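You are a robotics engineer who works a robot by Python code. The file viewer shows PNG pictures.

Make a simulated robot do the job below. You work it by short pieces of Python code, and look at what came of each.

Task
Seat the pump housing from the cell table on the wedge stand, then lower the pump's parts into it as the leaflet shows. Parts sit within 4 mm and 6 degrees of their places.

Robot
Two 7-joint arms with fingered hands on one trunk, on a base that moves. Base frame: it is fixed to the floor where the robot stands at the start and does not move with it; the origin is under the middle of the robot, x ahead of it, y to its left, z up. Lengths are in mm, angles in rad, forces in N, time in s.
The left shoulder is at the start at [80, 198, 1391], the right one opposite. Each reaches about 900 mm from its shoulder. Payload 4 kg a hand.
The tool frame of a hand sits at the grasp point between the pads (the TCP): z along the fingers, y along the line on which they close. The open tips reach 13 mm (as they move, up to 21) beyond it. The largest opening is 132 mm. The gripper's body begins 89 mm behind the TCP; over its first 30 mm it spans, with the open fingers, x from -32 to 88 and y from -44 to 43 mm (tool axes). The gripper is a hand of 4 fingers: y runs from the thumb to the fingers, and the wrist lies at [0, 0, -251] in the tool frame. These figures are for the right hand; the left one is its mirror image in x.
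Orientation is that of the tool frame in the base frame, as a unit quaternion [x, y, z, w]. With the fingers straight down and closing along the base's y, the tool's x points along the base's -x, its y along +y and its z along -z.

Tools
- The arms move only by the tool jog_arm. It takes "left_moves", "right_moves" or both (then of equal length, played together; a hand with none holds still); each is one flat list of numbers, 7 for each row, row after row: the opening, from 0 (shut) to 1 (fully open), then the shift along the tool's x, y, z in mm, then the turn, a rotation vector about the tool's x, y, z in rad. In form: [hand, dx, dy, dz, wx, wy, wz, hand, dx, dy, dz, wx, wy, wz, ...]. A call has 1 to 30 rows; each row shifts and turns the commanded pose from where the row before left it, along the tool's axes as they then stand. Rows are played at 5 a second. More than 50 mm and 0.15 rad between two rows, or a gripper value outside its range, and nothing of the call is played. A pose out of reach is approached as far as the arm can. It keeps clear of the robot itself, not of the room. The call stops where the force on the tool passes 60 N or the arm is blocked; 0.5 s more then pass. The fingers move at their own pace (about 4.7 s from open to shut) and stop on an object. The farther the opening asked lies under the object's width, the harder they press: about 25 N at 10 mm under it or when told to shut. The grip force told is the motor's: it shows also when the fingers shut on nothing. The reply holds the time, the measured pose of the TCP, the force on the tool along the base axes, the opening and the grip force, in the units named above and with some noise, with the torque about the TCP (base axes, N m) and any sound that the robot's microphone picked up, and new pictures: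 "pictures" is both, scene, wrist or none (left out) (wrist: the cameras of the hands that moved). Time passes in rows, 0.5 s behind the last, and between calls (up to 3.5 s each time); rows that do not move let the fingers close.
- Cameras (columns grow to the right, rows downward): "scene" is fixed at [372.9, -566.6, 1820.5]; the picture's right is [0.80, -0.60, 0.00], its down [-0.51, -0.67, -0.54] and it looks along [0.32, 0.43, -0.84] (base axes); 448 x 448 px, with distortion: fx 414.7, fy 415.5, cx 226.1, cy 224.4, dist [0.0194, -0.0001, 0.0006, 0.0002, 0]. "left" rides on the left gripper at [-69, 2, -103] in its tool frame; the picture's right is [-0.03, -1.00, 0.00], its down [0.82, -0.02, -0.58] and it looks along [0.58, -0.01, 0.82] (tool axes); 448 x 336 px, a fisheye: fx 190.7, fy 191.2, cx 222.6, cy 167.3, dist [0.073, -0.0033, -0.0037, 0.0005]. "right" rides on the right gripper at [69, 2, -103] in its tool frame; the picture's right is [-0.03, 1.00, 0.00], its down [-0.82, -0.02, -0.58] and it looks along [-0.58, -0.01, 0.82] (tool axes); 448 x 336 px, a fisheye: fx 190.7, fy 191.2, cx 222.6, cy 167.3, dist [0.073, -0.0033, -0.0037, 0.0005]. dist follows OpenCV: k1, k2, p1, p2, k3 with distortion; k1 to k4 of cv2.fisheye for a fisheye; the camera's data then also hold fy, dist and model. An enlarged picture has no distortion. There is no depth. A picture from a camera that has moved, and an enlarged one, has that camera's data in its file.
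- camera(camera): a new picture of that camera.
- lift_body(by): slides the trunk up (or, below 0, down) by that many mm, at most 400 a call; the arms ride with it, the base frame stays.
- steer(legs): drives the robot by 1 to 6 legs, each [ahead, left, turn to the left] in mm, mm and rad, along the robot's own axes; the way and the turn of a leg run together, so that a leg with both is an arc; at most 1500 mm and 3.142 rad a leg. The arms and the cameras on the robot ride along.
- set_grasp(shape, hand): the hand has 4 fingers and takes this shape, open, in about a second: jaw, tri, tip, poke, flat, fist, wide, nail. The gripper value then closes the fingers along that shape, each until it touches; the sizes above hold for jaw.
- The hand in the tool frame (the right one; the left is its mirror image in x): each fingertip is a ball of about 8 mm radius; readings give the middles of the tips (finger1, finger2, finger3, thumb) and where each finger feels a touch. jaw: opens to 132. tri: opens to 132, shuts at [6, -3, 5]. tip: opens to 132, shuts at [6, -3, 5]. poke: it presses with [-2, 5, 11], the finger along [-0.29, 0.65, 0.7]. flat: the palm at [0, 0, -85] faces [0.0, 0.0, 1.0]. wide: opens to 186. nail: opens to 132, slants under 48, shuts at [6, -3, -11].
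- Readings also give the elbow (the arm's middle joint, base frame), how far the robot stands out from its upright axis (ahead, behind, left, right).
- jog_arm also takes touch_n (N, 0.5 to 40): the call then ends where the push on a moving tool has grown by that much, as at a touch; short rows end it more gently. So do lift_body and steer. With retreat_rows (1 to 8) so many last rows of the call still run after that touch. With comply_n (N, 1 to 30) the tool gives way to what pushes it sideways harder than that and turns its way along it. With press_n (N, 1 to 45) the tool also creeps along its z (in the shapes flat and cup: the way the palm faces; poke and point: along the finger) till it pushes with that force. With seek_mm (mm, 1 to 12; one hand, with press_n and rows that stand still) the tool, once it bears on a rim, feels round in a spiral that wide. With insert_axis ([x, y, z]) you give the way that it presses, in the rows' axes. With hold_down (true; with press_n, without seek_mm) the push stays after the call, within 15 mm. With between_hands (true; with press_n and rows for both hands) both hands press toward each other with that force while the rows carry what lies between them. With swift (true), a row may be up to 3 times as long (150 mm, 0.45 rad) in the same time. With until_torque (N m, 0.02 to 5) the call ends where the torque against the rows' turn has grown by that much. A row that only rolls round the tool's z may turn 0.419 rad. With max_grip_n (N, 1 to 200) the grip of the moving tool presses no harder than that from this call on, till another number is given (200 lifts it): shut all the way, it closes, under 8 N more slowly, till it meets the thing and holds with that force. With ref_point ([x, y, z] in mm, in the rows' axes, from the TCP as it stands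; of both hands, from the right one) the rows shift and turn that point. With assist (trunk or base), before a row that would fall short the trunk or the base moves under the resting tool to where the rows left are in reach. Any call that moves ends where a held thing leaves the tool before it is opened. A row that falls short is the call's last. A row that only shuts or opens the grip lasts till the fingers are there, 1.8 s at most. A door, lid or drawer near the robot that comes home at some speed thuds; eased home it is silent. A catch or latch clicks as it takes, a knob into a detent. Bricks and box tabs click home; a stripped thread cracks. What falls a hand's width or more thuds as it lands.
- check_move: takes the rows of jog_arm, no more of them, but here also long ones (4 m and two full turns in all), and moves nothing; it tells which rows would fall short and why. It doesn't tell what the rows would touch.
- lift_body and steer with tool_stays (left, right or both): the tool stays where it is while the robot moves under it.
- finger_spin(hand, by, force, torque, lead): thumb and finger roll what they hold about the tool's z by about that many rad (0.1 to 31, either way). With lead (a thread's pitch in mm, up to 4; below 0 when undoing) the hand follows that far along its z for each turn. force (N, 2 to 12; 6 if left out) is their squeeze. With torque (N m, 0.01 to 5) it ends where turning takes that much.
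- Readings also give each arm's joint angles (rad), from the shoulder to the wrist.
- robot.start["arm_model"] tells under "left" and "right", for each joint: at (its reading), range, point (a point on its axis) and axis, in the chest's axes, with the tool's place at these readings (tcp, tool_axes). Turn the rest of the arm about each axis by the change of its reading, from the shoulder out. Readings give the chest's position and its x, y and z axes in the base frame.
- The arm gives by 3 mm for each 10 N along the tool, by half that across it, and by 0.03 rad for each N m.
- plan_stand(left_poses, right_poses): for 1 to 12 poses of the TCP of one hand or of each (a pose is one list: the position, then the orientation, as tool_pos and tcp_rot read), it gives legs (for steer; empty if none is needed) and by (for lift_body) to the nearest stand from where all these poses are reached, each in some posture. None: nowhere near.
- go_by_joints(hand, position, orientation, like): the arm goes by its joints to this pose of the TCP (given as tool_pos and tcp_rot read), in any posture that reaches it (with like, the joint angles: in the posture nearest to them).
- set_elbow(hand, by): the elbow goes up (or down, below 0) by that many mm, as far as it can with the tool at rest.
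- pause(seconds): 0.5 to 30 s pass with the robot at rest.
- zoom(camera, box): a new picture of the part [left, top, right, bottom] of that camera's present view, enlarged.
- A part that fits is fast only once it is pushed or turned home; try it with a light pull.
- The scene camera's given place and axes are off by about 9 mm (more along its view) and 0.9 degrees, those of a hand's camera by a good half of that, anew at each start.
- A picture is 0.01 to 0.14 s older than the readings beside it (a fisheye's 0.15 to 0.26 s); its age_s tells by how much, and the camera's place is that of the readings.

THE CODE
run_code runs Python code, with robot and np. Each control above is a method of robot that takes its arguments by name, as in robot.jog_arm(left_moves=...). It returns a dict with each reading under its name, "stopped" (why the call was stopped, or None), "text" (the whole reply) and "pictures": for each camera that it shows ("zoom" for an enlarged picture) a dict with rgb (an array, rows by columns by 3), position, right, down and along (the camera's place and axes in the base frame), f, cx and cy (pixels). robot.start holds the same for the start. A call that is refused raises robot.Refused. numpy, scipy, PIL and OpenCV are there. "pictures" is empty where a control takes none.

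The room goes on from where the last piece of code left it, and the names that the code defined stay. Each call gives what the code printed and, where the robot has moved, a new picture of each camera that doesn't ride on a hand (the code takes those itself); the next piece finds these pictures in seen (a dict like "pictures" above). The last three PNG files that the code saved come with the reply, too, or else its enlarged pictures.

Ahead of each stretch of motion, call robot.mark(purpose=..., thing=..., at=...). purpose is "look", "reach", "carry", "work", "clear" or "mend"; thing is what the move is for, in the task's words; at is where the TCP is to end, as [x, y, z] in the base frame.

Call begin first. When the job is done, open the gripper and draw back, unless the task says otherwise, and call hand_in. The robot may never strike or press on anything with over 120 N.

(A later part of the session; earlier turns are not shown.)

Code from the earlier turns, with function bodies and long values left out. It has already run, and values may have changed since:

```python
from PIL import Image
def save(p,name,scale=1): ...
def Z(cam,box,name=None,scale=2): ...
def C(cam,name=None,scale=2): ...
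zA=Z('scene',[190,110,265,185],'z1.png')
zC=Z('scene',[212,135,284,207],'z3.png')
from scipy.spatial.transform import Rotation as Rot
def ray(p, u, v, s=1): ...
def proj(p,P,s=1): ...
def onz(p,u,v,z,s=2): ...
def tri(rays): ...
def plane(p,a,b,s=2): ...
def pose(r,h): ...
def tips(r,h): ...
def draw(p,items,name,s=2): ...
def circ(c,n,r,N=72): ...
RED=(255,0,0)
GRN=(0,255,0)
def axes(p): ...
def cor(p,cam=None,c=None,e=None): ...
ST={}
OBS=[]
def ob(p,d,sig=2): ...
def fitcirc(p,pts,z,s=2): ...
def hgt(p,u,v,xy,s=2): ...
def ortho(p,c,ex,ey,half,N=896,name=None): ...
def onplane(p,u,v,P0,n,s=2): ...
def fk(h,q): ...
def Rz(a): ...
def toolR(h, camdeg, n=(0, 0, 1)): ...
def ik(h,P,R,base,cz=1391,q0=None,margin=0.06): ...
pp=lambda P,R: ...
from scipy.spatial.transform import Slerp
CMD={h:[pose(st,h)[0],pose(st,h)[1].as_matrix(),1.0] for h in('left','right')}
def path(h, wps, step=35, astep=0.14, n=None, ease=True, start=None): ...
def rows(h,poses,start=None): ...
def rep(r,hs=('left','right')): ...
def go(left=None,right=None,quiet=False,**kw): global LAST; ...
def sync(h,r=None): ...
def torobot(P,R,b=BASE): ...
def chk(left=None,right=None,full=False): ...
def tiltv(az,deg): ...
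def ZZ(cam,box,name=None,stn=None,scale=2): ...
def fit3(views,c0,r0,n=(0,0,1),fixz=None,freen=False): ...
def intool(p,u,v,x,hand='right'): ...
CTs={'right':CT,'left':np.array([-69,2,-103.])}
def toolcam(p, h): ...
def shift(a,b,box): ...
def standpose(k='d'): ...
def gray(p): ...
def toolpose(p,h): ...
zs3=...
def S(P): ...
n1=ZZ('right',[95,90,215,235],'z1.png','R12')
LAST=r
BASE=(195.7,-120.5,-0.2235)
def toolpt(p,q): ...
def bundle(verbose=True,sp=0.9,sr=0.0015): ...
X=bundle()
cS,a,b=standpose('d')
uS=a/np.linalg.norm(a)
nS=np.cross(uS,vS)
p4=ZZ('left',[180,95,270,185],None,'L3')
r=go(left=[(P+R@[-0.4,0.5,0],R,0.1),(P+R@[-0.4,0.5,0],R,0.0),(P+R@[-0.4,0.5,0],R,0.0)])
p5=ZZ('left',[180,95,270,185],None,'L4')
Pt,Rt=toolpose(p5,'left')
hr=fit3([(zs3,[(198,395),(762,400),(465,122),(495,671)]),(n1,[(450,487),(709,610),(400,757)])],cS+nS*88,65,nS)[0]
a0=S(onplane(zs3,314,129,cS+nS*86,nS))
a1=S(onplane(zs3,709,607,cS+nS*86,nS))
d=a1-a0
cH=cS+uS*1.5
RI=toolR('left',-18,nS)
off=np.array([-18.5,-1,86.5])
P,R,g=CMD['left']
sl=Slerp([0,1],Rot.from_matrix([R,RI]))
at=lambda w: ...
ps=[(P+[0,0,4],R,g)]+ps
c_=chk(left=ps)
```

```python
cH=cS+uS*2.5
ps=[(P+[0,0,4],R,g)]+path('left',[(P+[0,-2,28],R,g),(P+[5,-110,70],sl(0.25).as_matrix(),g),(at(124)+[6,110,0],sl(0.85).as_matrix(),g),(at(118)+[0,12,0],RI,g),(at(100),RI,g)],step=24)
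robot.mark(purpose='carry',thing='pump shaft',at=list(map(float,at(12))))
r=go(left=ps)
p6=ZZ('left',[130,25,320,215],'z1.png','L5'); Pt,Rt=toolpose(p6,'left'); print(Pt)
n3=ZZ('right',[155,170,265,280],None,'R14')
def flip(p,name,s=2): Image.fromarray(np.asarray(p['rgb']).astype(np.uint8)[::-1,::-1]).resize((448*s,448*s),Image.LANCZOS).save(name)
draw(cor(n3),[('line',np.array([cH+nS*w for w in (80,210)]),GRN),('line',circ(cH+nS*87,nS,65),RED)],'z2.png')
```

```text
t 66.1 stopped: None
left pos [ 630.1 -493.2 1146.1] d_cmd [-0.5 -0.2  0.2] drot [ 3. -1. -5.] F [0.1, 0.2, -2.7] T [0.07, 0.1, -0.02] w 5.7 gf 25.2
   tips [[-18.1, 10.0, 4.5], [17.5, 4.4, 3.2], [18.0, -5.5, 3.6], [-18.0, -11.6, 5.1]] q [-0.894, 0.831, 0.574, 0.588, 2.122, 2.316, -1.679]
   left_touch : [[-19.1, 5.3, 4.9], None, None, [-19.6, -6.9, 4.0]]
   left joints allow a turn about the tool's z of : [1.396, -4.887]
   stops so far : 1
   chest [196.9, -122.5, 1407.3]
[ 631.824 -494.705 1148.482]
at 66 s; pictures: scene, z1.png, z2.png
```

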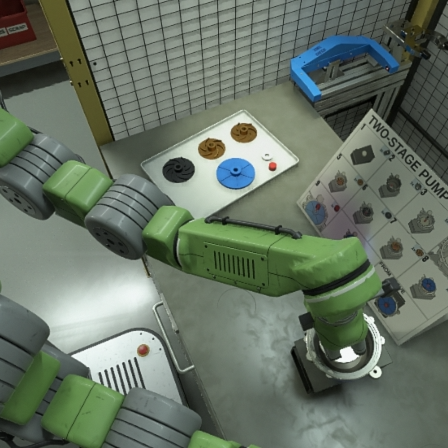

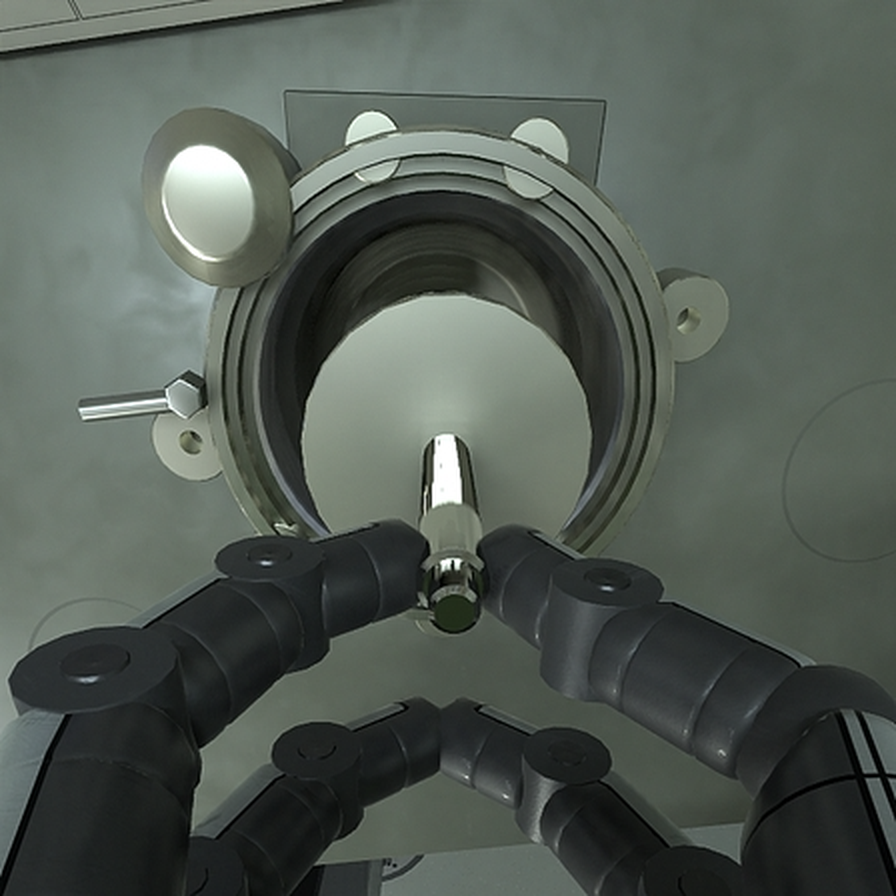

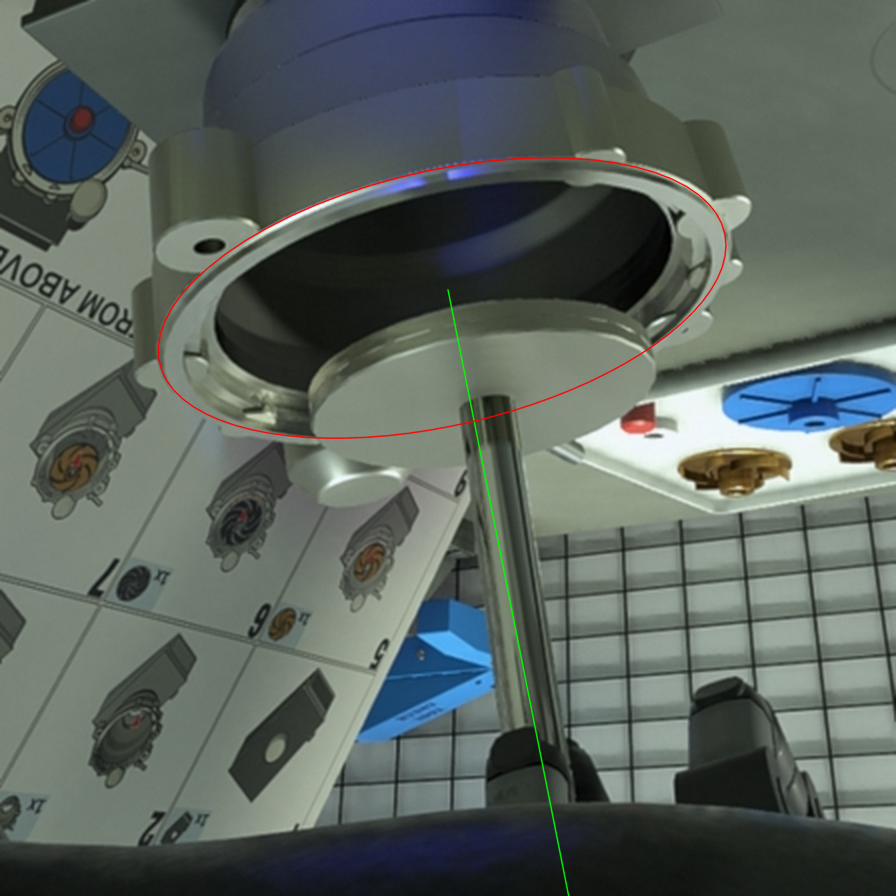

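```python
ob(p6,dict(lug0s=(191,441),lug1s=(689,319),d1=(285,91),d2=(606,101))); ob(zs3,dict(lug1s=(709,607))); ob(n3,dict(lug1s=(209,246),d2=(23,26),cover=(815,424),imp1=(739,492)))
X=bundle()
cS,a,b=standpose('d'); uS=a/np.linalg.norm(a); vS=np.cross([0,0,1],uS); vS/=np.linalg.norm(vS); nS=np.cross(uS,vS); SB=np.array([uS,vS,nS]); print(nS,S(X['lug0s']),S(X['lug1s']))
hr=fit3([(zs3,[(198,395),(762,400),(465,122),(495,671)]),(n1,[(450,487),(709,610),(400,757)]),(p6,[(206,370),(675,370),(440,127),(255,530),(600,545)])],cS+nS*88,65,nS); print(hr,S(hr[0][:3]))
print(S(onplane(zs3,468.5,450,cS+nS*8,nS)))
dc=fit3([(p6,[(302,440),(592,440),(450,293),(325,525),(570,518)]),(n3,[(311,415),(656,368),(480,337),(400,466),(600,425)])],cH+nS*108,37.5,nS); print(dc,S(dc[0][:3]))
print('top',S(onplane(p6,455,613,cS+nS*(S(dc[0][:3])[2]+93),nS)))
```

```text
scene None [('cover', [-6.1, 0.3])]
scene None [('c3', [3.4, -4.0])]
right R2 [('shaft', [1.2, 4.2]), ('imp1', [-7.6, 4.1])]
scene None [('black', [-1.6, 3.9])]
scene None [('imp1', [18.0, -11.6])]
right R6 [('d2', [-4.6, -2.1])]
right R13 [('imp1', [-9.6, -1.6]), ('cover', [6.2, 0.6])]
left L5 [('lug1s', [-0.6, 3.9])]
right R14 [('lug1s', [-5.4, 0.1]), ('d2', [-8.5, 1.8]), ('cover', [-49.1, 8.7]), ('imp1', [91.9, -18.7])]
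tip [0.2 7.2] tip [ 2.6 -7.1] tip [-3.5 -4. ] tip [3.8 4.1] tip [ 1.2 -2.7] tip [ 0.3 -4.8] tip [-0.8 -2.8] tip [0.4 2.1] 
cost 1874.9250291715098 157
scene [ 4.2 17.7 20.1] [  5.5 -24.5  -5.5] +- [1.6 1.6 1.2] [1.8 1.8 1.3]
right [-4.1  5.9 -2.7] [ 7.3 14.2  1.9] +- [0.3 0.3 0.3] [1.6 1.4 1.3]
left [-1.9 -0.4 -2.2] [-3.3  5.2 -6.4] +- [0.5 0.4 0.6] [2.5 2.8 2.1]
L0 [ 0.8 -0.8  1.4] [-1.5 -0.4  1.4]; L2 [0.1 0.1 1.4] [0.6 0.  0.3]; L5 [-2.8  2.4 -1.2] [ 2.   1.6 -0.6]; R0 [ 1.7  0.3 -0.2] [ 1.4 -3.6 -3. ]; R1 [ 1.   0.7 -0.9] [-1.4  0.5 -4.3]; R12 [-1.1  1.1 -0. ] [0.7 0.7 0.7]; R13 [ 2.3 -0.5  0.2] [-0.5 -1.6 -8.2]; R14 [-2.2 -5.6  2.6] [-2.2  2.5 26.3]; R2 [-0.1  1.9 -0. ] [-3.4 -0.3 -7.6]; R6 [-2.1  0.1 -2.9] [ 2.5  2.6 -2. ]; 
len 158.3714495994452 101.40244046334662 slope 12.816666260103805 az -17.890505237817028 71.86625968377393 [ 682.58  -508.161  966.778]
[-0.211  0.068  0.975] [-5.381 70.512 87.376] [ 28.318 -64.848  87.115]
(array([ 666.416, -503.225, 1052.278,   64.889]), 0.7) [ 2.489 -0.268 87.119]
[ 2.78  -0.014  8.   ]
(array([ 653.574, -500.593, 1074.086,   37.727]), 2.68) [ -5.379  -1.709 111.274]
top [  6.116  -2.011 204.274]
at 66 s; pictures: none, as the robot has not moved
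```

```python
OBS[:]=[(('imp2',)+o[1:]) if (o[0]=='imp1' and o[1] is n3) else o for o in OBS]
ob(zA,dict(imp2=(643,221)))
X=bundle()
cS,a,b=standpose('d'); uS=a/np.linalg.norm(a); vS=np.cross([0,0,1],uS); vS/=np.linalg.norm(vS); nS=np.cross(uS,vS); SB=np.array([uS,vS,nS]); print(nS,S(X['lug0s']),S(X['lug1s']))
hr=fit3([(zs3,[(198,395),(762,400),(465,122),(495,671)]),(n1,[(450,487),(709,610),(400,757)]),(p6,[(206,370),(675,370),(440,127),(255,530),(600,545)])],cS+nS*88,65,nS); print(hr,S(hr[0][:3]))
print(S(onplane(zs3,468.5,450,cS+nS*8,nS)))
dc=fit3([(p6,[(302,440),(592,440),(450,293),(325,525),(570,518)]),(n3,[(311,415),(656,368),(480,337),(400,466)])],cH+nS*108,37.5,nS); print(dc,S(dc[0][:3]))
print('top',S(onplane(p6,455,613,cS+nS*(S(dc[0][:3])[2]+93),nS)))
print('shaft foot',S(tri([ray(cor(p6),447,452,2),ray(cor(n3),486,405,2)])[0]))
for k in ('black','imp1','imp2','cover','cap'): print(k,X[k].round(1))
```

```text
right R2 [('shaft', [1.2, 4.3])]
tip [-1.6  3.2] tip [ 3.3 -7.3] tip [-5. -4.] tip [-1.1  7.4] tip [1.1 0.3] tip [ 1.1 -2.1] tip [-1.  -2.7] tip [-1.5  2.2] 
cost 40.65787210159992 156
scene [ 1.1  7.3 12.7] [ -5.6 -20.1  -8.7] +- [1.7 1.7 1.2] [1.8 1.8 1.3]
right [-1.3  5.8 -2.6] [ 6.3 -0.7  2.4] +- [0.3 0.3 0.3] [1.6 1.4 1.3]
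left [-2.  -0.1 -2.5] [ 0.1  5.6 -2. ] +- [0.5 0.4 0.6] [2.5 2.8 2.1]
L0 [ 0.2 -0.1  0.4] [-0.4  0.2  0. ]; L2 [0.4 0.1 0.6] [-0.  -0.3  0.3]; L5 [-0.6  0.5  0. ] [0.4 0.4 0.1]; R0 [0.  0.3 0.2] [ 0.  -0.1  0.3]; R1 [ 1.   0.3 -0.6] [0.5 0.3 0.8]; R12 [-0.8 -0.  -0.5] [-0.2  0.7  0.4]; R13 [ 0.2  0.2 -0. ] [-0.3  0.4 -0.2]; R14 [ 0.2 -0.3 -0.1] [-0.2 -0.  -0.4]; R2 [-0.2  0.7  0.2] [-0.2 -0.7 -0.7]; R6 [-0.1 -0.   0.6] [-0.2 -0.3 -0.3]; 
len 160.42179866398905 102.54473110346306 slope 12.912191029635494 az -17.93912637486136 71.93231881118386 [ 684.882 -511.705  967.551]
[-0.213  0.069  0.975] [-5.513 72.535 85.774] [ 29.484 -64.556  86.76 ]
(array([ 669.149, -505.799, 1051.92 ,   65.579]), 0.62) [ 2.49   0.773 85.987]
[2.629 0.117 8.   ]
(array([ 659.676, -504.755, 1073.724,   37.136]), 1.86) [ -1.736  -1.152 109.326]
top [  4.838  -0.866 202.326]
shaft foot [ -0.26   -1.1   109.483]
black [696.5 121.6 919.9]
imp1 [816.4 132.1 922.8]
imp2 [928.5 126.3 923.2]
cover [816.2  15.7 924. ]
cap [910.9 -29.1 918.7]
at 66 s; pictures: none, as the robot has not moved
```

```python
cH=cS+uS*2.5+vS*0.3
P,R,g=CMD['left']; P1=P+uS*2.8+vS*1.4
ps=[(P+(P1-P)*0.5-nS*5,R,g)]+[(P1-nS*d,R,g) for d in (12,22,32,42,52,62,72,78,82,85,87,89,91,93,95)]
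r=go(left=ps,touch_n=4)
p7=ZZ('left',[130,25,320,215],'z1.png','L6'); Pt,Rt=toolpose(p7,'left'); print(Pt,S(Pt+Rt@off),S(pose(r,'left')[0]+Rt@off))
n4=ZZ('right',[155,170,265,280],None,'R14')
draw(cor(n4),[('line',np.array([cH+nS*w for w in (40,113)]),GRN),('line',circ(cH+nS*87,nS,65),RED)],'z2.png')
```

```text
t 71.1 stopped: stopped in row 16 (left hand): the force on the tool changed by as much as was asked; the commanded pose now lies on the row's line, as far along as the tool got
left pos [ 653.2 -499.6 1059.9] d_cmd [-0.6 -0.6  6. ] drot [ 3. -3. -5.] F [-1.3, -0.6, 0.2] T [0.04, 0.03, -0.02] w 5.5 gf 24.6
   tips [[-18.1, 10.0, 4.5], [17.5, 4.4, 3.2], [18.0, -5.5, 3.6], [-17.7, -11.8, 2.9]] q [-0.866, 0.878, 0.321, 0.602, 2.318, 2.005, -1.487]
   left_touch : [[-19.5, 5.3, 5.1], None, None, [-19.0, -7.1, 4.8]]
   left joints allow a turn about the tool's z of : [1.571, -4.538]
   stops so far : 1
   stopped in row 16 (left hand) : the force on the tool changed by as much as was asked; the commanded pose now lies on the row's line, as far along as the tool got
   chest [197.0, -122.6, 1407.3]
[ 652.421 -499.806 1060.499] [ 5.555  0.345 11.809] [ 6.082  0.781 11.074]
at 71 s; pictures: scene, z1.png, z2.png
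```

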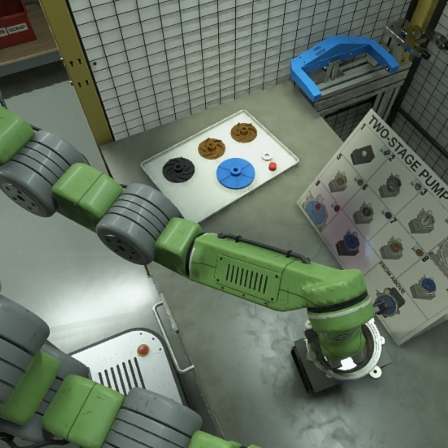

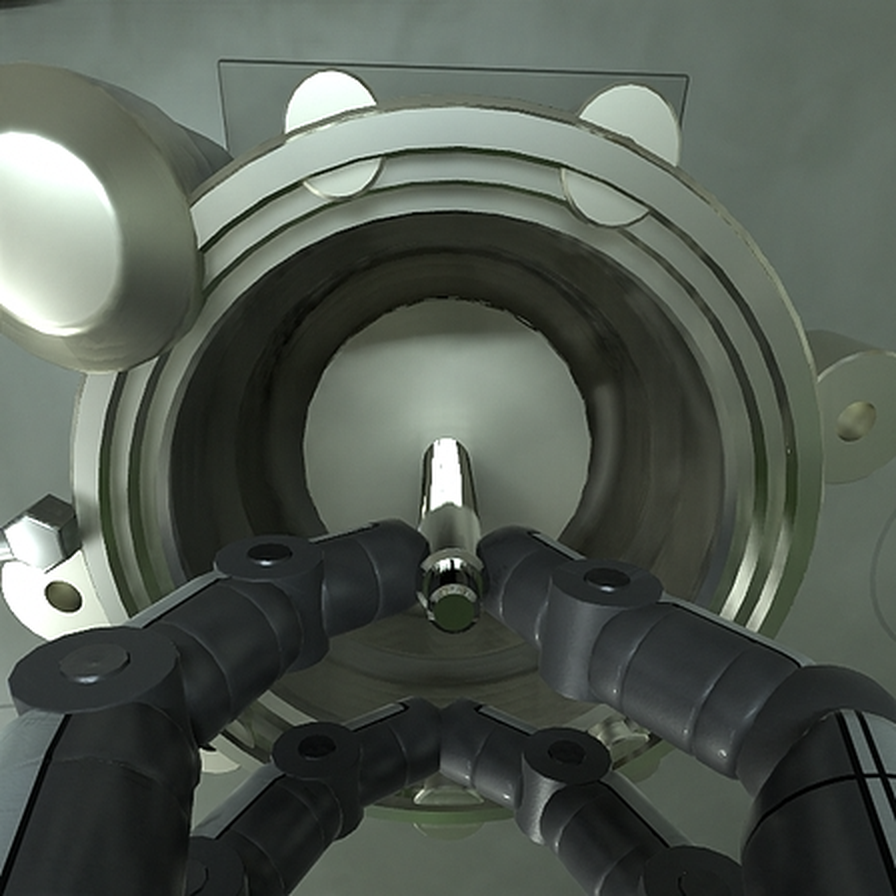

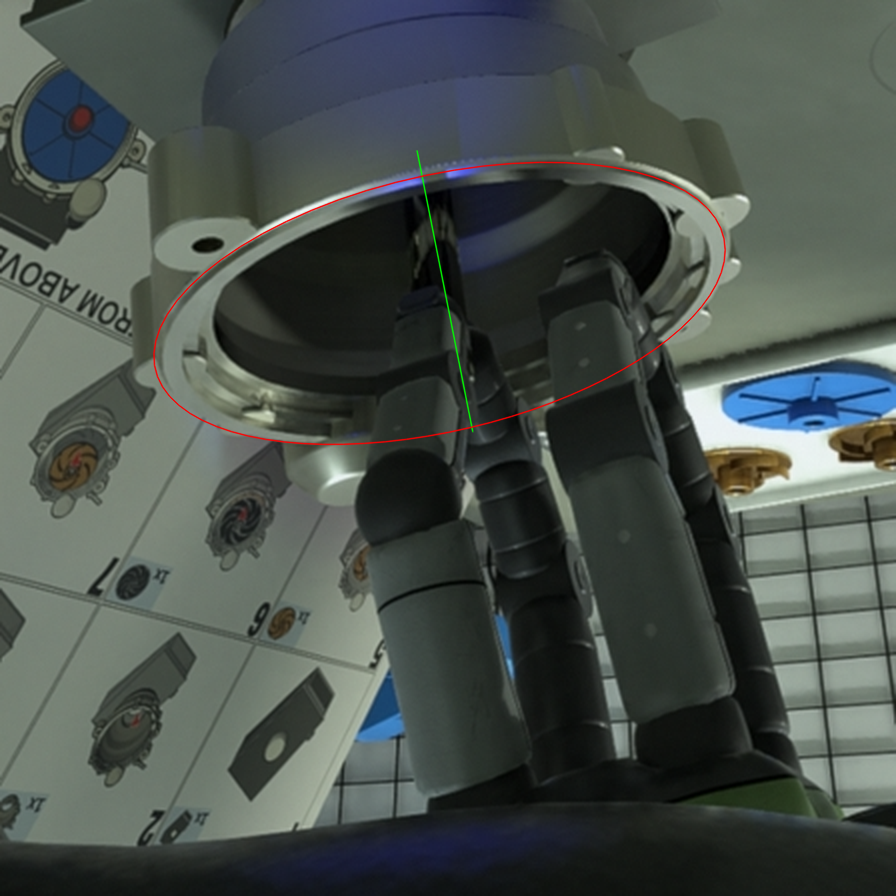

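```python
def resync_line(h,axis):
    P=CMD[h][0]; CMD[h][0]=P+axis*((pose(LAST,h)[0]-P)@axis)
resync_line('left',nS)
P,R,g=CMD['left']; P1=P-uS*4-nS*1.0
r=go(left=[(P-uS*2-nS*0.3,R,g),(P1,R,g)])
robot.mark(purpose='clear',thing='pump shaft',at=list(map(float,P1+nS*50)))
r=go(left=[(P1,R,0.2),(P1,R,0.3)]+[(P1+nS*d,R,0.36) for d in (6,20,38,50)])
p8=ZZ('left',[130,25,320,215],'z1.png','L7')
n5=ZZ('right',[155,170,265,280],None,'R15')
draw(cor(n5),[('line',np.array([cH+nS*w for w in (40,113)]),GRN),('line',circ(cH+nS*86,nS,65),RED)],'z2.png')
W=fitcirc(zC,[(617,251),(756,251),(686,198),(686,304)],911.5); print(W)
for cd in (0,):
    Rw=toolR('left',cd)
    print(chk(left=path('left',[([780,-200,1040],Rw,0.36),(W[0]+[0,0,50],Rw,0.36)],n=14)+[(W[0]+[0,0,3],Rw,0.36)],full=True))
```

```text
t 72.5 stopped: None
left pos [ 647.3 -497.6 1057. ] d_cmd [-1.8 -0.1 -0.8] drot [ 3. -2. -1.] F [0.0, -0.2, -2.1] T [0.02, 0.03, 0.01] w 5.5 gf 24.7
   tips [[-18.1, 10.0, 4.5], [17.5, 4.4, 3.2], [18.0, -5.5, 3.6], [-17.7, -11.8, 2.9]] q [-0.871, 0.848, 0.34, 0.621, 2.309, 2.019, -1.492]
   left_touch : [[-19.3, 6.1, 5.2], None, None, [-18.5, -6.6, 3.3]]
   left joints allow a turn about the tool's z of : [1.571, -4.538]
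   stops so far : 1
   chest [197.2, -122.6, 1407.3]
t 75.6 stopped: None
left pos [ 636.7 -493.6 1106.3] d_cmd [-1.7  0.4 -0.3] drot [ 1. -4. -5.] F [0.2, 0.6, -0.1] T [0.01, 0.02, -0.01] w 47.5 gf 0.1
   tips [[-18.3, 31.5, 5.1], [18.3, 31.8, 5.4], [18.1, -31.9, 4.9], [-18.1, -31.9, 5.1]] q [-0.883, 0.813, 0.483, 0.63, 2.203, 2.196, -1.6]
   left joints allow a turn about the tool's z of : [1.571, -4.712]
   stops so far : 1
   chest [196.4, -122.1, 1407.3]
(array([925.968,  12.968, 911.5  ]), np.float64(31.8))
left hand would fall short: row 15 (row 15: the arm is stretched; short by 21.0 mm and 0.0 rad; the last pose is in reach with the trunk moved by -50.0 mm; with assist the robot looks for a place from which the rows are in reach)
left fingertips at the last pose, as now bent (base frame): [[946.0, 45.0, 910.0], [910.0, 45.0, 910.0], [909.0, -19.0, 910.0], [945.0, -19.0, 910.0]]
at 76 s; pictures: scene, z1.png, z2.png
```

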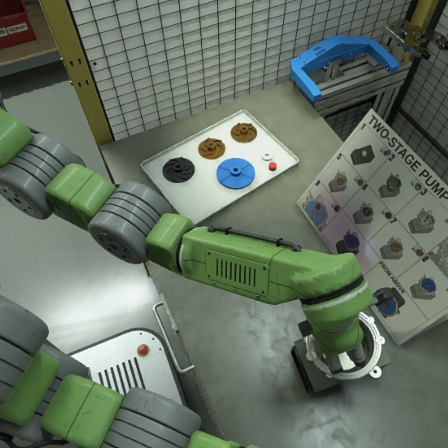

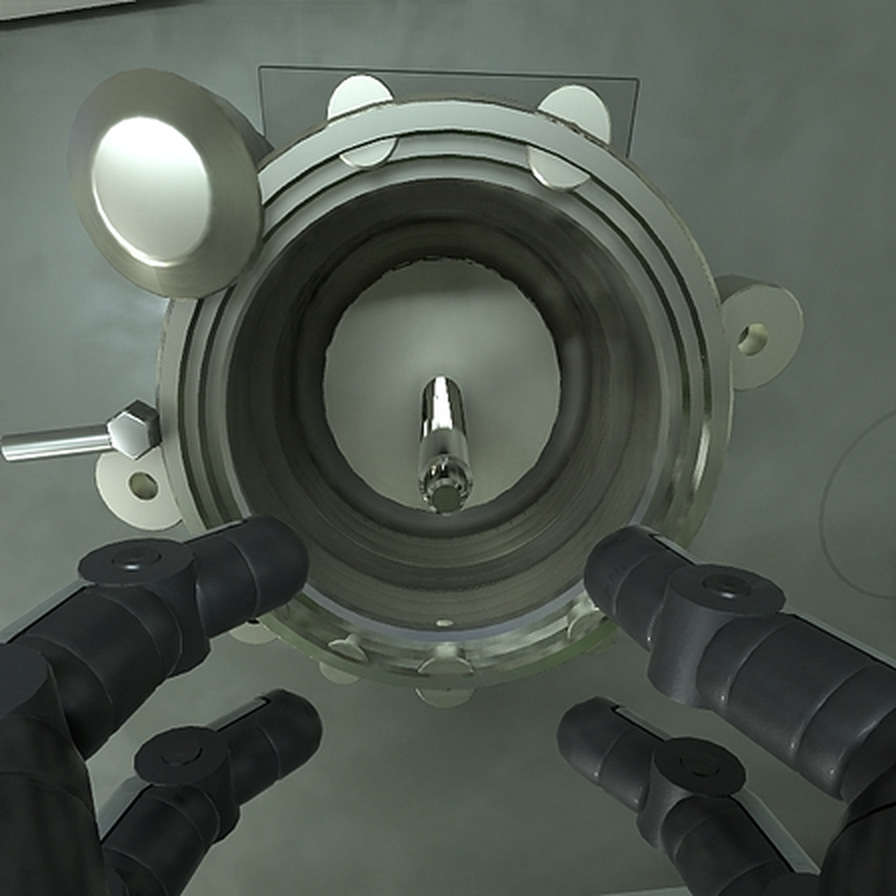

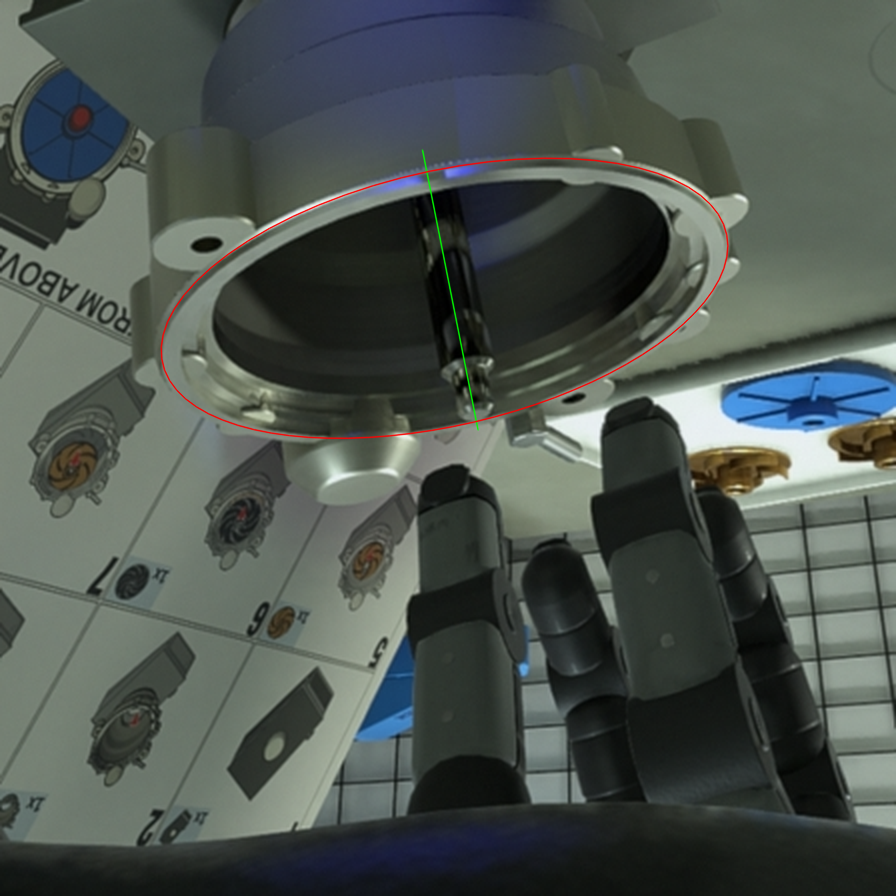

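```python
ob(p8,dict(lug0s=(143,485),lug1s=(752,339),d1=(259,66),d2=(640,78),top=(446,498))); ob(n5,dict(lug1s=(206,245),lug0s=(572,398),d2=(22,25),top=(475,418),cover=(814,423),imp2=(737,491)))
X=bundle(verbose=False); print({k:v[:3].round(1) for k,v in ST.items() if k in('L5','L7','R14','R15')})
print('top',X['top'],S(X['top']))
dc=fit3([(p8,[(323,385),(561,385),(440,260),(385,495),(505,492)])],cH+nS*19,37.5,nS,fixz=(cH+nS*18)[2]); print(dc,S(dc[0][:3]))
for cz in (1407,1357,1345):
    print(cz,ik('right',CMD['right'][0],CMD['right'][1],BASE,cz,LAST['right_joint angles'],margin=0.02))
    for k,P in dict(w=[926,13,915],cap=[893,-29,918],imp2=[911,124,926]).items(): print('  ',k,ik('left',P,toolR('left',0),BASE,cz,LAST['left_joint angles'],margin=0.02))
print('cover hub',fitcirc(zC,[(227,431),(361,431),(294,380),(294,483)],924))
print('washer top-bottom', onz(cor(zC),686,304,911.5), hgt(zC,687,326,onz(cor(zC),686,304,911.5)))
print('cap', hgt(zC,754,451,onz(cor(zC),755,414,917.5)), 'cover',hgt(zC,297,682,onz(cor(zC),295,660,912)), onz(cor(zC),295,660,912)-X['cover'])
```

```text
{'L5': array([-0.5,  0.6, -0. ]), 'R14': array([ 0.3, -0.3, -0.2]), 'L7': array([-0.1, -0.6, -0. ]), 'R15': array([-0.4,  0.3,  0.4])}
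top [ 663.464 -504.046 1076.347] [  2.15    0.689 111.126]
(array([ 681.836, -510.475,  985.654,   37.148]), 0.15) [ 0.851  0.232 18.378]
1407 (array([ 0.771,  0.021,  1.488,  0.372,  2.362,  2.681, -1.408]), np.float64(2.7485608469900132e-05))
   w (array([ 0.155,  1.192, -0.211,  0.329,  2.689,  1.541, -1.954]), np.float64(7.991203192925246))
   cap (array([ 0.079,  0.812,  0.162,  0.523,  2.574,  1.81 , -1.993]), np.float64(0.0008761624263723444))
   imp2 (array([ 0.339,  0.991,  0.017,  0.419,  2.617,  1.715, -2.21 ]), np.float64(0.002518241998253554))
1357 (array([ 0.771,  0.095,  1.631,  0.199,  2.255,  2.81 , -1.506]), np.float64(0.00026103192967156933))
   w (array([ 0.155,  1.034,  0.044,  0.419,  2.574,  1.811, -2.069]), np.float64(0.002252519323368748))
   cap (array([ 0.079,  0.733,  0.313,  0.609,  2.462,  2.033, -2.106]), np.float64(0.0003511709899230041))
   imp2 (array([ 0.339,  0.858,  0.225,  0.528,  2.495,  1.97 , -2.332]), np.float64(0.0006957993794668638))
1345 (array([ 0.77 ,  0.133,  1.638,  0.163,  2.228,  2.842, -1.531]), np.float64(2.98745782758681))
   w (array([ 0.155,  0.998,  0.101,  0.445,  2.543,  1.875, -2.1  ]), np.float64(0.001575881190292658))
   cap (array([ 0.079,  0.723,  0.342,  0.62 ,  2.435,  2.081, -2.132]), np.float64(0.0003018391201970039))
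   imp2 (array([ 0.339,  0.844,  0.258,  0.542,  2.469,  2.019, -2.359]), np.float64(0.0005768491861500739))
cover hub (array([816.056,  15.651, 924.   ]), np.float64(29.3))
washer top-bottom [915.752   0.743 911.5  ] (np.float64(904.1), 0.4)
cap (np.float64(904.8), 0.4) cover (np.float64(904.1), 0.2) [-31.997 -43.433 -11.951]
at 76 s; pictures: none, as the robot has not moved
```

```python
Rw=toolR('left',58); P,R,g=CMD['left']; sl=Slerp([0,1],Rot.from_matrix([R,Rw]))
ps=path('left',[(P+[45,120,0],sl(0.22).as_matrix(),0.3),(np.array([926,13,1003.]),Rw,0.3)],step=36)
c_=chk(left=ps); print(len(ps),c_)
if c_.startswith('every'):
    robot.mark(purpose='reach',thing='white washer',at=[926,13,917])
    r=go(left=ps)
    r=robot.lift_body(by=-45,tool_stays='right'); LAST=r; CMD['left'][0]=CMD['left'][0]+[0,0,-45]; rep(r)
    L8=C('left','z1.png'); L8['cam']='left'; L8['st']='L8'
    q1=ZZ('left',[175,85,275,185],'z2.png','L8')
    f9=ZZ('scene',[235,125,305,195],'z3.png')
```

```text
18 every row is in reach
t 80.4 stopped: None
left pos [ 929.    12.4 1004.6] d_cmd [ 3.  -0.6  1.6] drot [ 3. -1. -5.] F [0.5, 0.8, -0.6] T [0.04, -0.01, -0.01] w 40.1 gf 0.0
   tips [[-17.9, 27.8, 5.2], [18.0, 27.8, 4.8], [18.1, -28.2, 4.9], [-17.8, -27.7, 5.1]] q [0.154, 0.942, 0.19, 0.541, 2.452, 2.053, -1.182]
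   left joints allow a turn about the tool's z of : [1.92, -4.189]
   stops so far : 1
   chest [198.7, -120.1, 1398.3]
t 81.8 stopped: None
left pos [930.6  13.  957.3] d_cmd [ 4.6  0.  -0.7] drot [ 0.  0. -5.] F [0.1, -0.3, -0.2] T [0.0, -0.02, 0.02] w 40.1 gf 0.0
   tips [[-17.9, 27.8, 5.2], [18.0, 27.8, 4.8], [18.1, -28.2, 4.9], [-17.8, -27.7, 5.1]] q [0.154, 0.967, 0.119, 0.588, 2.45, 2.054, -1.183]
right pos [ 533.3 -653.4 1087.6] d_cmd [-1.3  2.3 -0.7] drot [ 0. -0.  0.] F [-0.2, -1.0, 0.1] T [0.0, 0.0, -0.03] w 160.0 gf 0.1
   tips [[17.8, 88.3, -4.9], [-17.6, 88.0, -3.6], [-18.1, -87.8, -3.7], [19.0, -88.6, -4.2]] q [0.777, 0.073, 1.651, 0.206, 2.25, 2.817, -1.518]
   stops so far : 1
   chest [198.2, -120.2, 1357.7]
at 82 s; pictures: scene, z1.png, z2.png, z3.png
```

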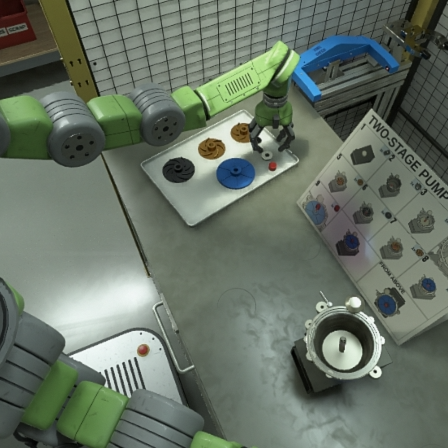

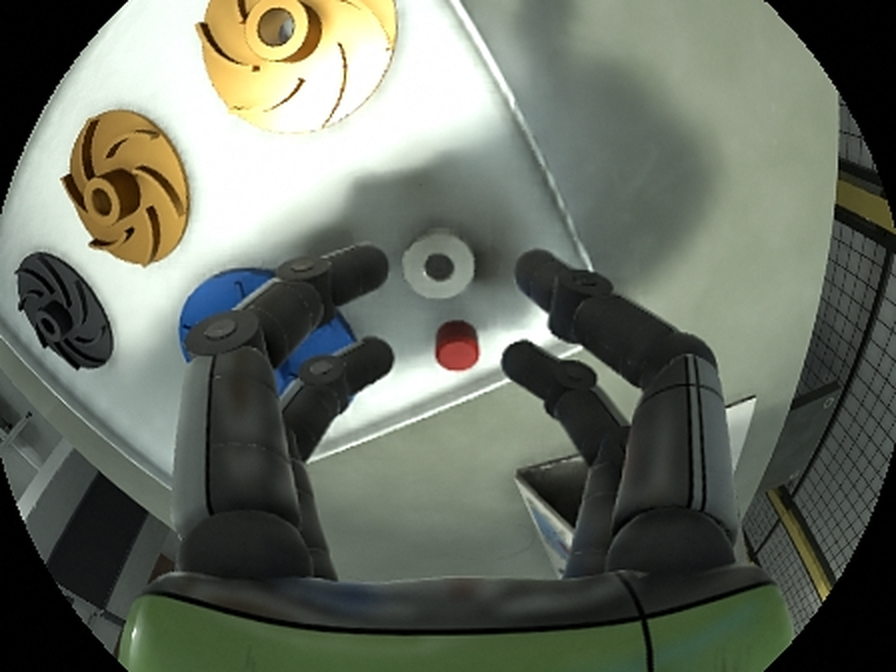

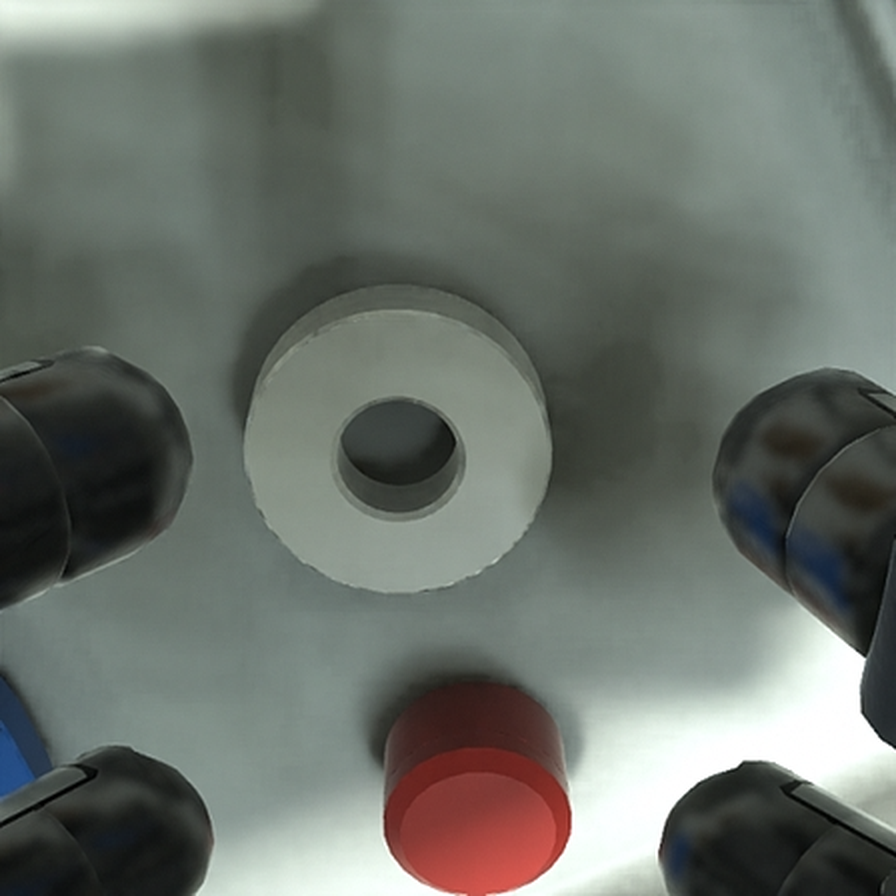

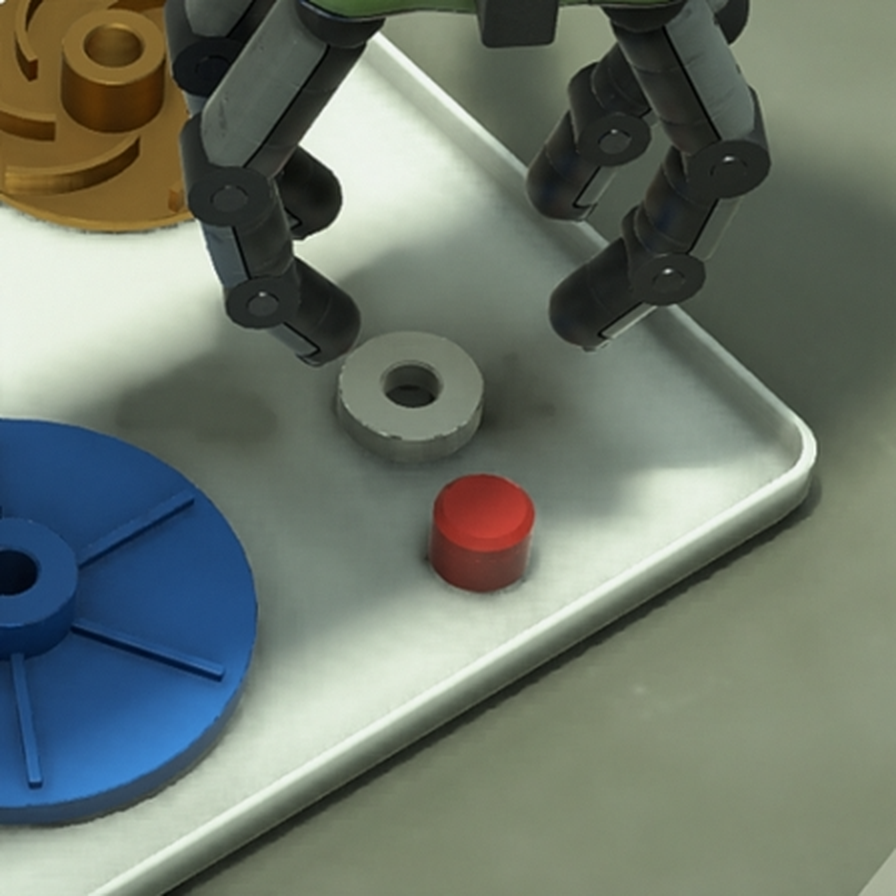

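```python
q2=ZZ('left',[25,52,105,136],'z1.png','L8'); q3=ZZ('left',[95,0,200,70],'z2.png','L8')
ob(q1,dict(washer=(398,459),cap=(478,828))); ob(zC,dict(washer=(686,251)))
X=bundle(verbose=False); print(ST['L8'],X['washer'],X['cap'])
def world2tool(p,h,Pw):
    Pt,Rt=toolpose(p,h); e=ST.get(p.get('st'),np.zeros(6))
    return Rt.T@(Rot.from_rotvec(-e[3:]).apply(np.array(Pw)-p['position']-e[:3]))+CTs[h]
wt=world2tool(q1,'left',X['washer']); print(wt, fitcirc(toolcam(q1,'left'),[(244,452),(552,452),(398,309),(398,593)],wt[2]),fitcirc(toolcam(q1,'left'),[(336,458),(461,458),(398,400),(398,513)],wt[2]+0.5))
```

```text
[-0.131 -0.074  0.036 -0.     0.    -0.   ] [925.88   13.401 911.206] [911.541 -28.544 918.035]
[ 1.338  4.118 47.27 ] (array([ 1.326,  4.135, 47.27 ]), np.float64(32.0)) (array([ 1.427,  4.098, 47.77 ]), np.float64(12.9))
at 82 s; pictures: z1.png, z2.png
```

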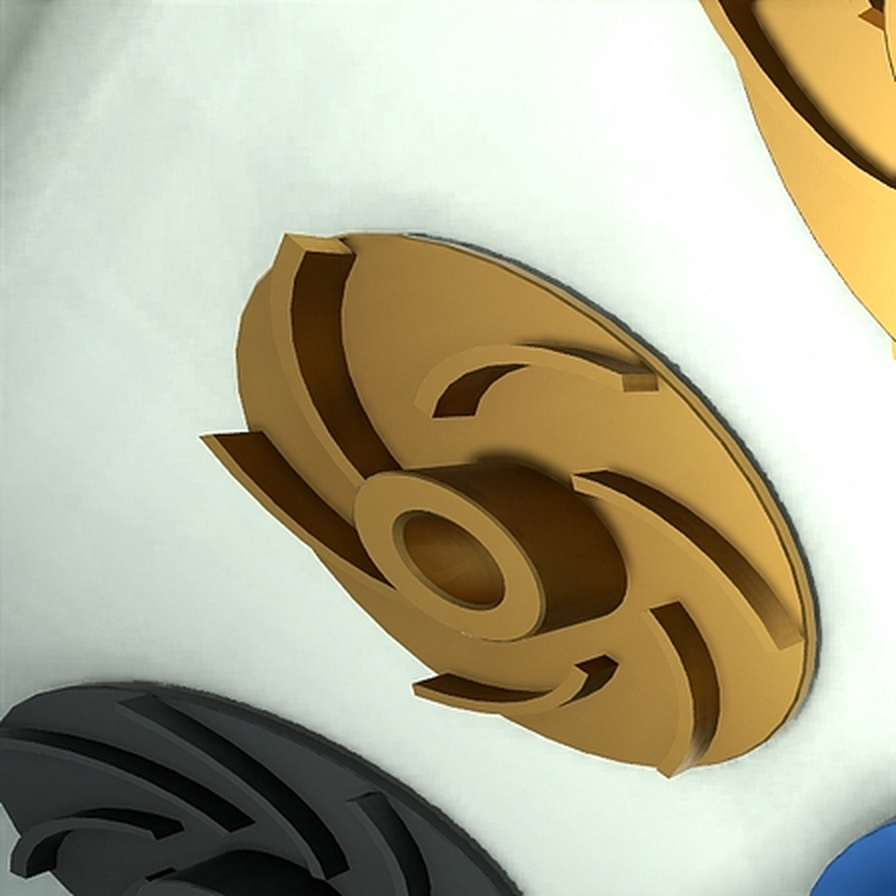

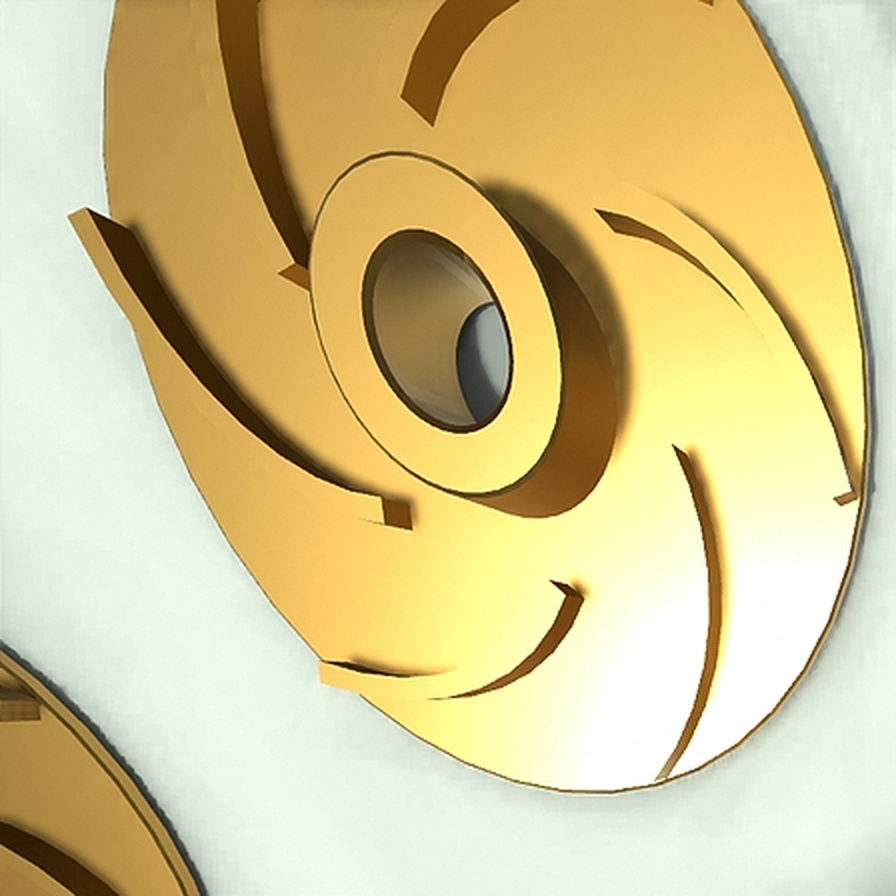

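```python
P,R,g=CMD['left']; P1=P+R@[wt[0],wt[1],0]; dn=np.array([0,0,-1.])
ps=[(P+(P1-P)*0.5+dn*8,R,g)]+[(P1+dn*d,R,g) for d in (18,28,35,38.5,40.5,42,43.3,44.6,46)]
r=go(left=ps,touch_n=3)
q4=ZZ('left',[175,105,275,205],'z1.png','L9'); print(toolpose(q4,'left')[0],world2tool(q4,'left',X['washer']))
f9=ZZ('scene',[235,125,305,195],'z2.png')
```

```text
t 84.5 stopped: stopped in row 8 (left hand): the force on the tool changed by as much as was asked; the commanded pose now lies on the row's line, as far along as the tool got
left pos [926.3  13.  918.4] d_cmd [ 4.5 -1.   6.4] drot [ 3. -1. -5.] F [0.2, -0.2, 0.8] T [0.04, 0.01, -0.02] w 40.1 gf 0.0
   tips [[-17.9, 27.8, 5.2], [18.0, 27.8, 4.8], [18.1, -28.2, 4.9], [-17.8, -27.7, 5.1]] q [0.154, 0.993, 0.026, 0.55, 2.529, 1.902, -1.103]
   left_touch : [[-18.7, 28.2, 14.5], None, None, None]
   left joints allow a turn about the tool's z of : [1.92, -4.014]
   stops so far : 1
   stopped in row 8 (left hand) : the force on the tool changed by as much as was asked; the commanded pose now lies on the row's line, as far along as the tool got
   chest [198.2, -120.3, 1357.7]
[927.308  12.786 918.449] [0.246 1.539 7.243]
at 84 s; pictures: scene, z1.png, z2.png
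```

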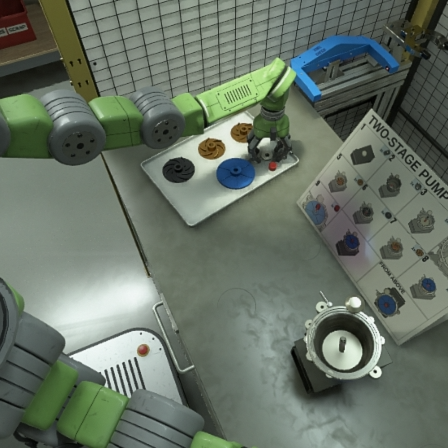

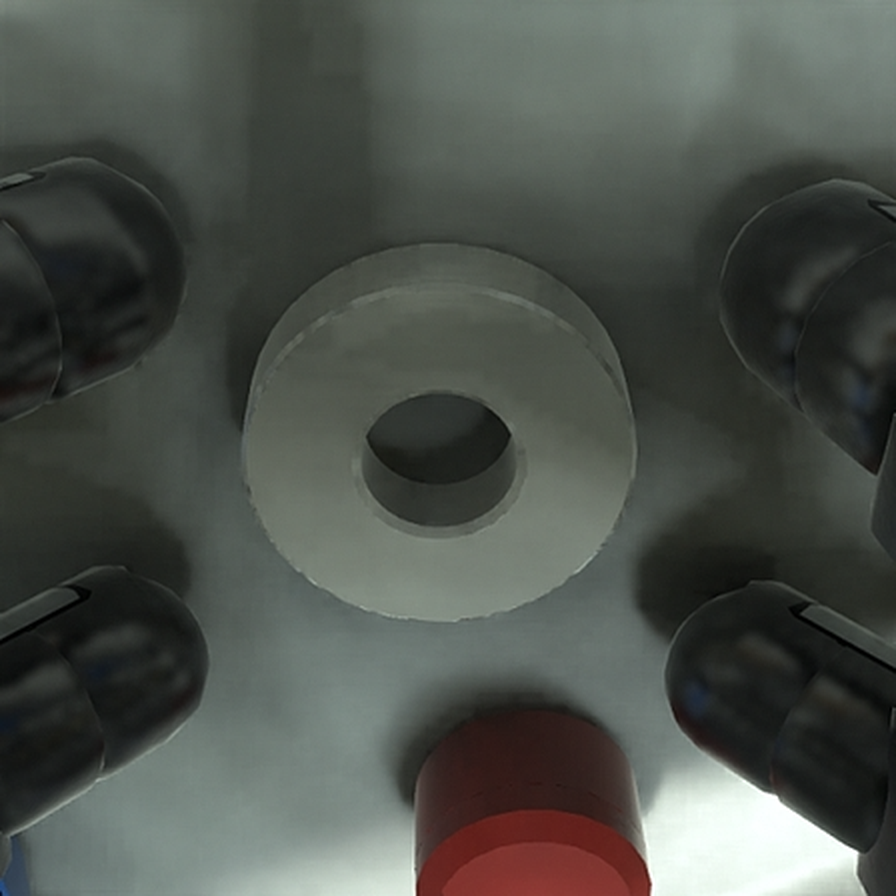

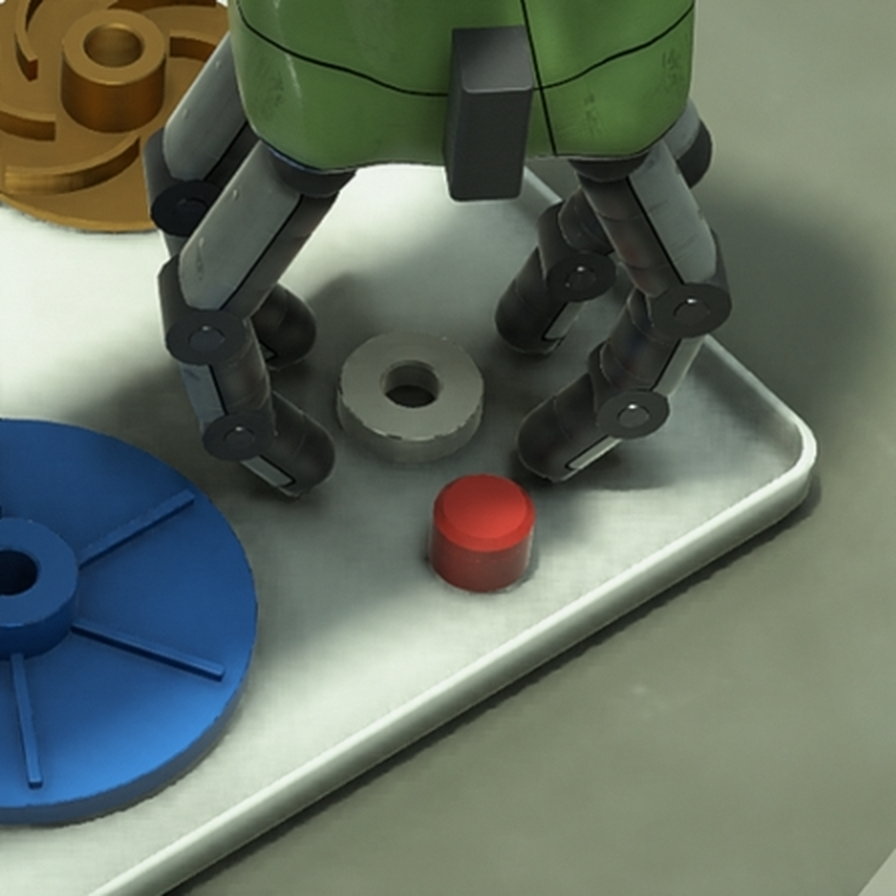

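```python
def actual(p,r,h='left'): return (toolpose(p,h)[0]+pose(r,h)[0])/2
CMD['left'][0]=actual(q4,r); P,R,g=CMD['left']; P1=P+R@[0,1.2,0]
r=go(left=[(P1,R,g),(P1,R,g),(P1,R,0.0),(P1,R,0.0),(P1,R,0.0)],press_n=3,max_grip_n=8)
q5=ZZ('left',[175,105,275,205],'z1.png','L10'); print(toolpose(q5,'left')[0])
CMD['left'][0]=actual(q5,r)
f9=ZZ('scene',[235,125,305,195],'z2.png')
```

```text
t 87.2 stopped: None
left pos [925.1  14.6 918. ] d_cmd [-0.7  1.1 -0.4] drot [ 1. -2. -5.] F [1.0, 0.2, 2.4] T [0.03, 0.0, 0.0] w 6.8 gf 8.3
   tips [[-18.6, 9.6, 4.1], [18.4, 11.8, 3.7], [18.3, -9.4, 4.5], [-17.9, -7.0, 4.1]] q [0.155, 0.977, 0.035, 0.56, 2.527, 1.908, -1.108]
   left_mean force : [-0.23, 0.23, 2.69]
   left_touch : [[-14.2, 6.8, 6.2], [13.2, 9.1, 5.0], [14.4, -5.8, 6.0], [-13.8, -3.8, 6.0]]
   right_mean force : [0.15, -0.06, 0.15]
   left joints allow a turn about the tool's z of : [1.92, -4.014]
   stops so far : 1
   chest [197.8, -120.2, 1357.7]
[925.613  14.82  917.902]
at 87 s; pictures: scene, z1.png, z2.png
```

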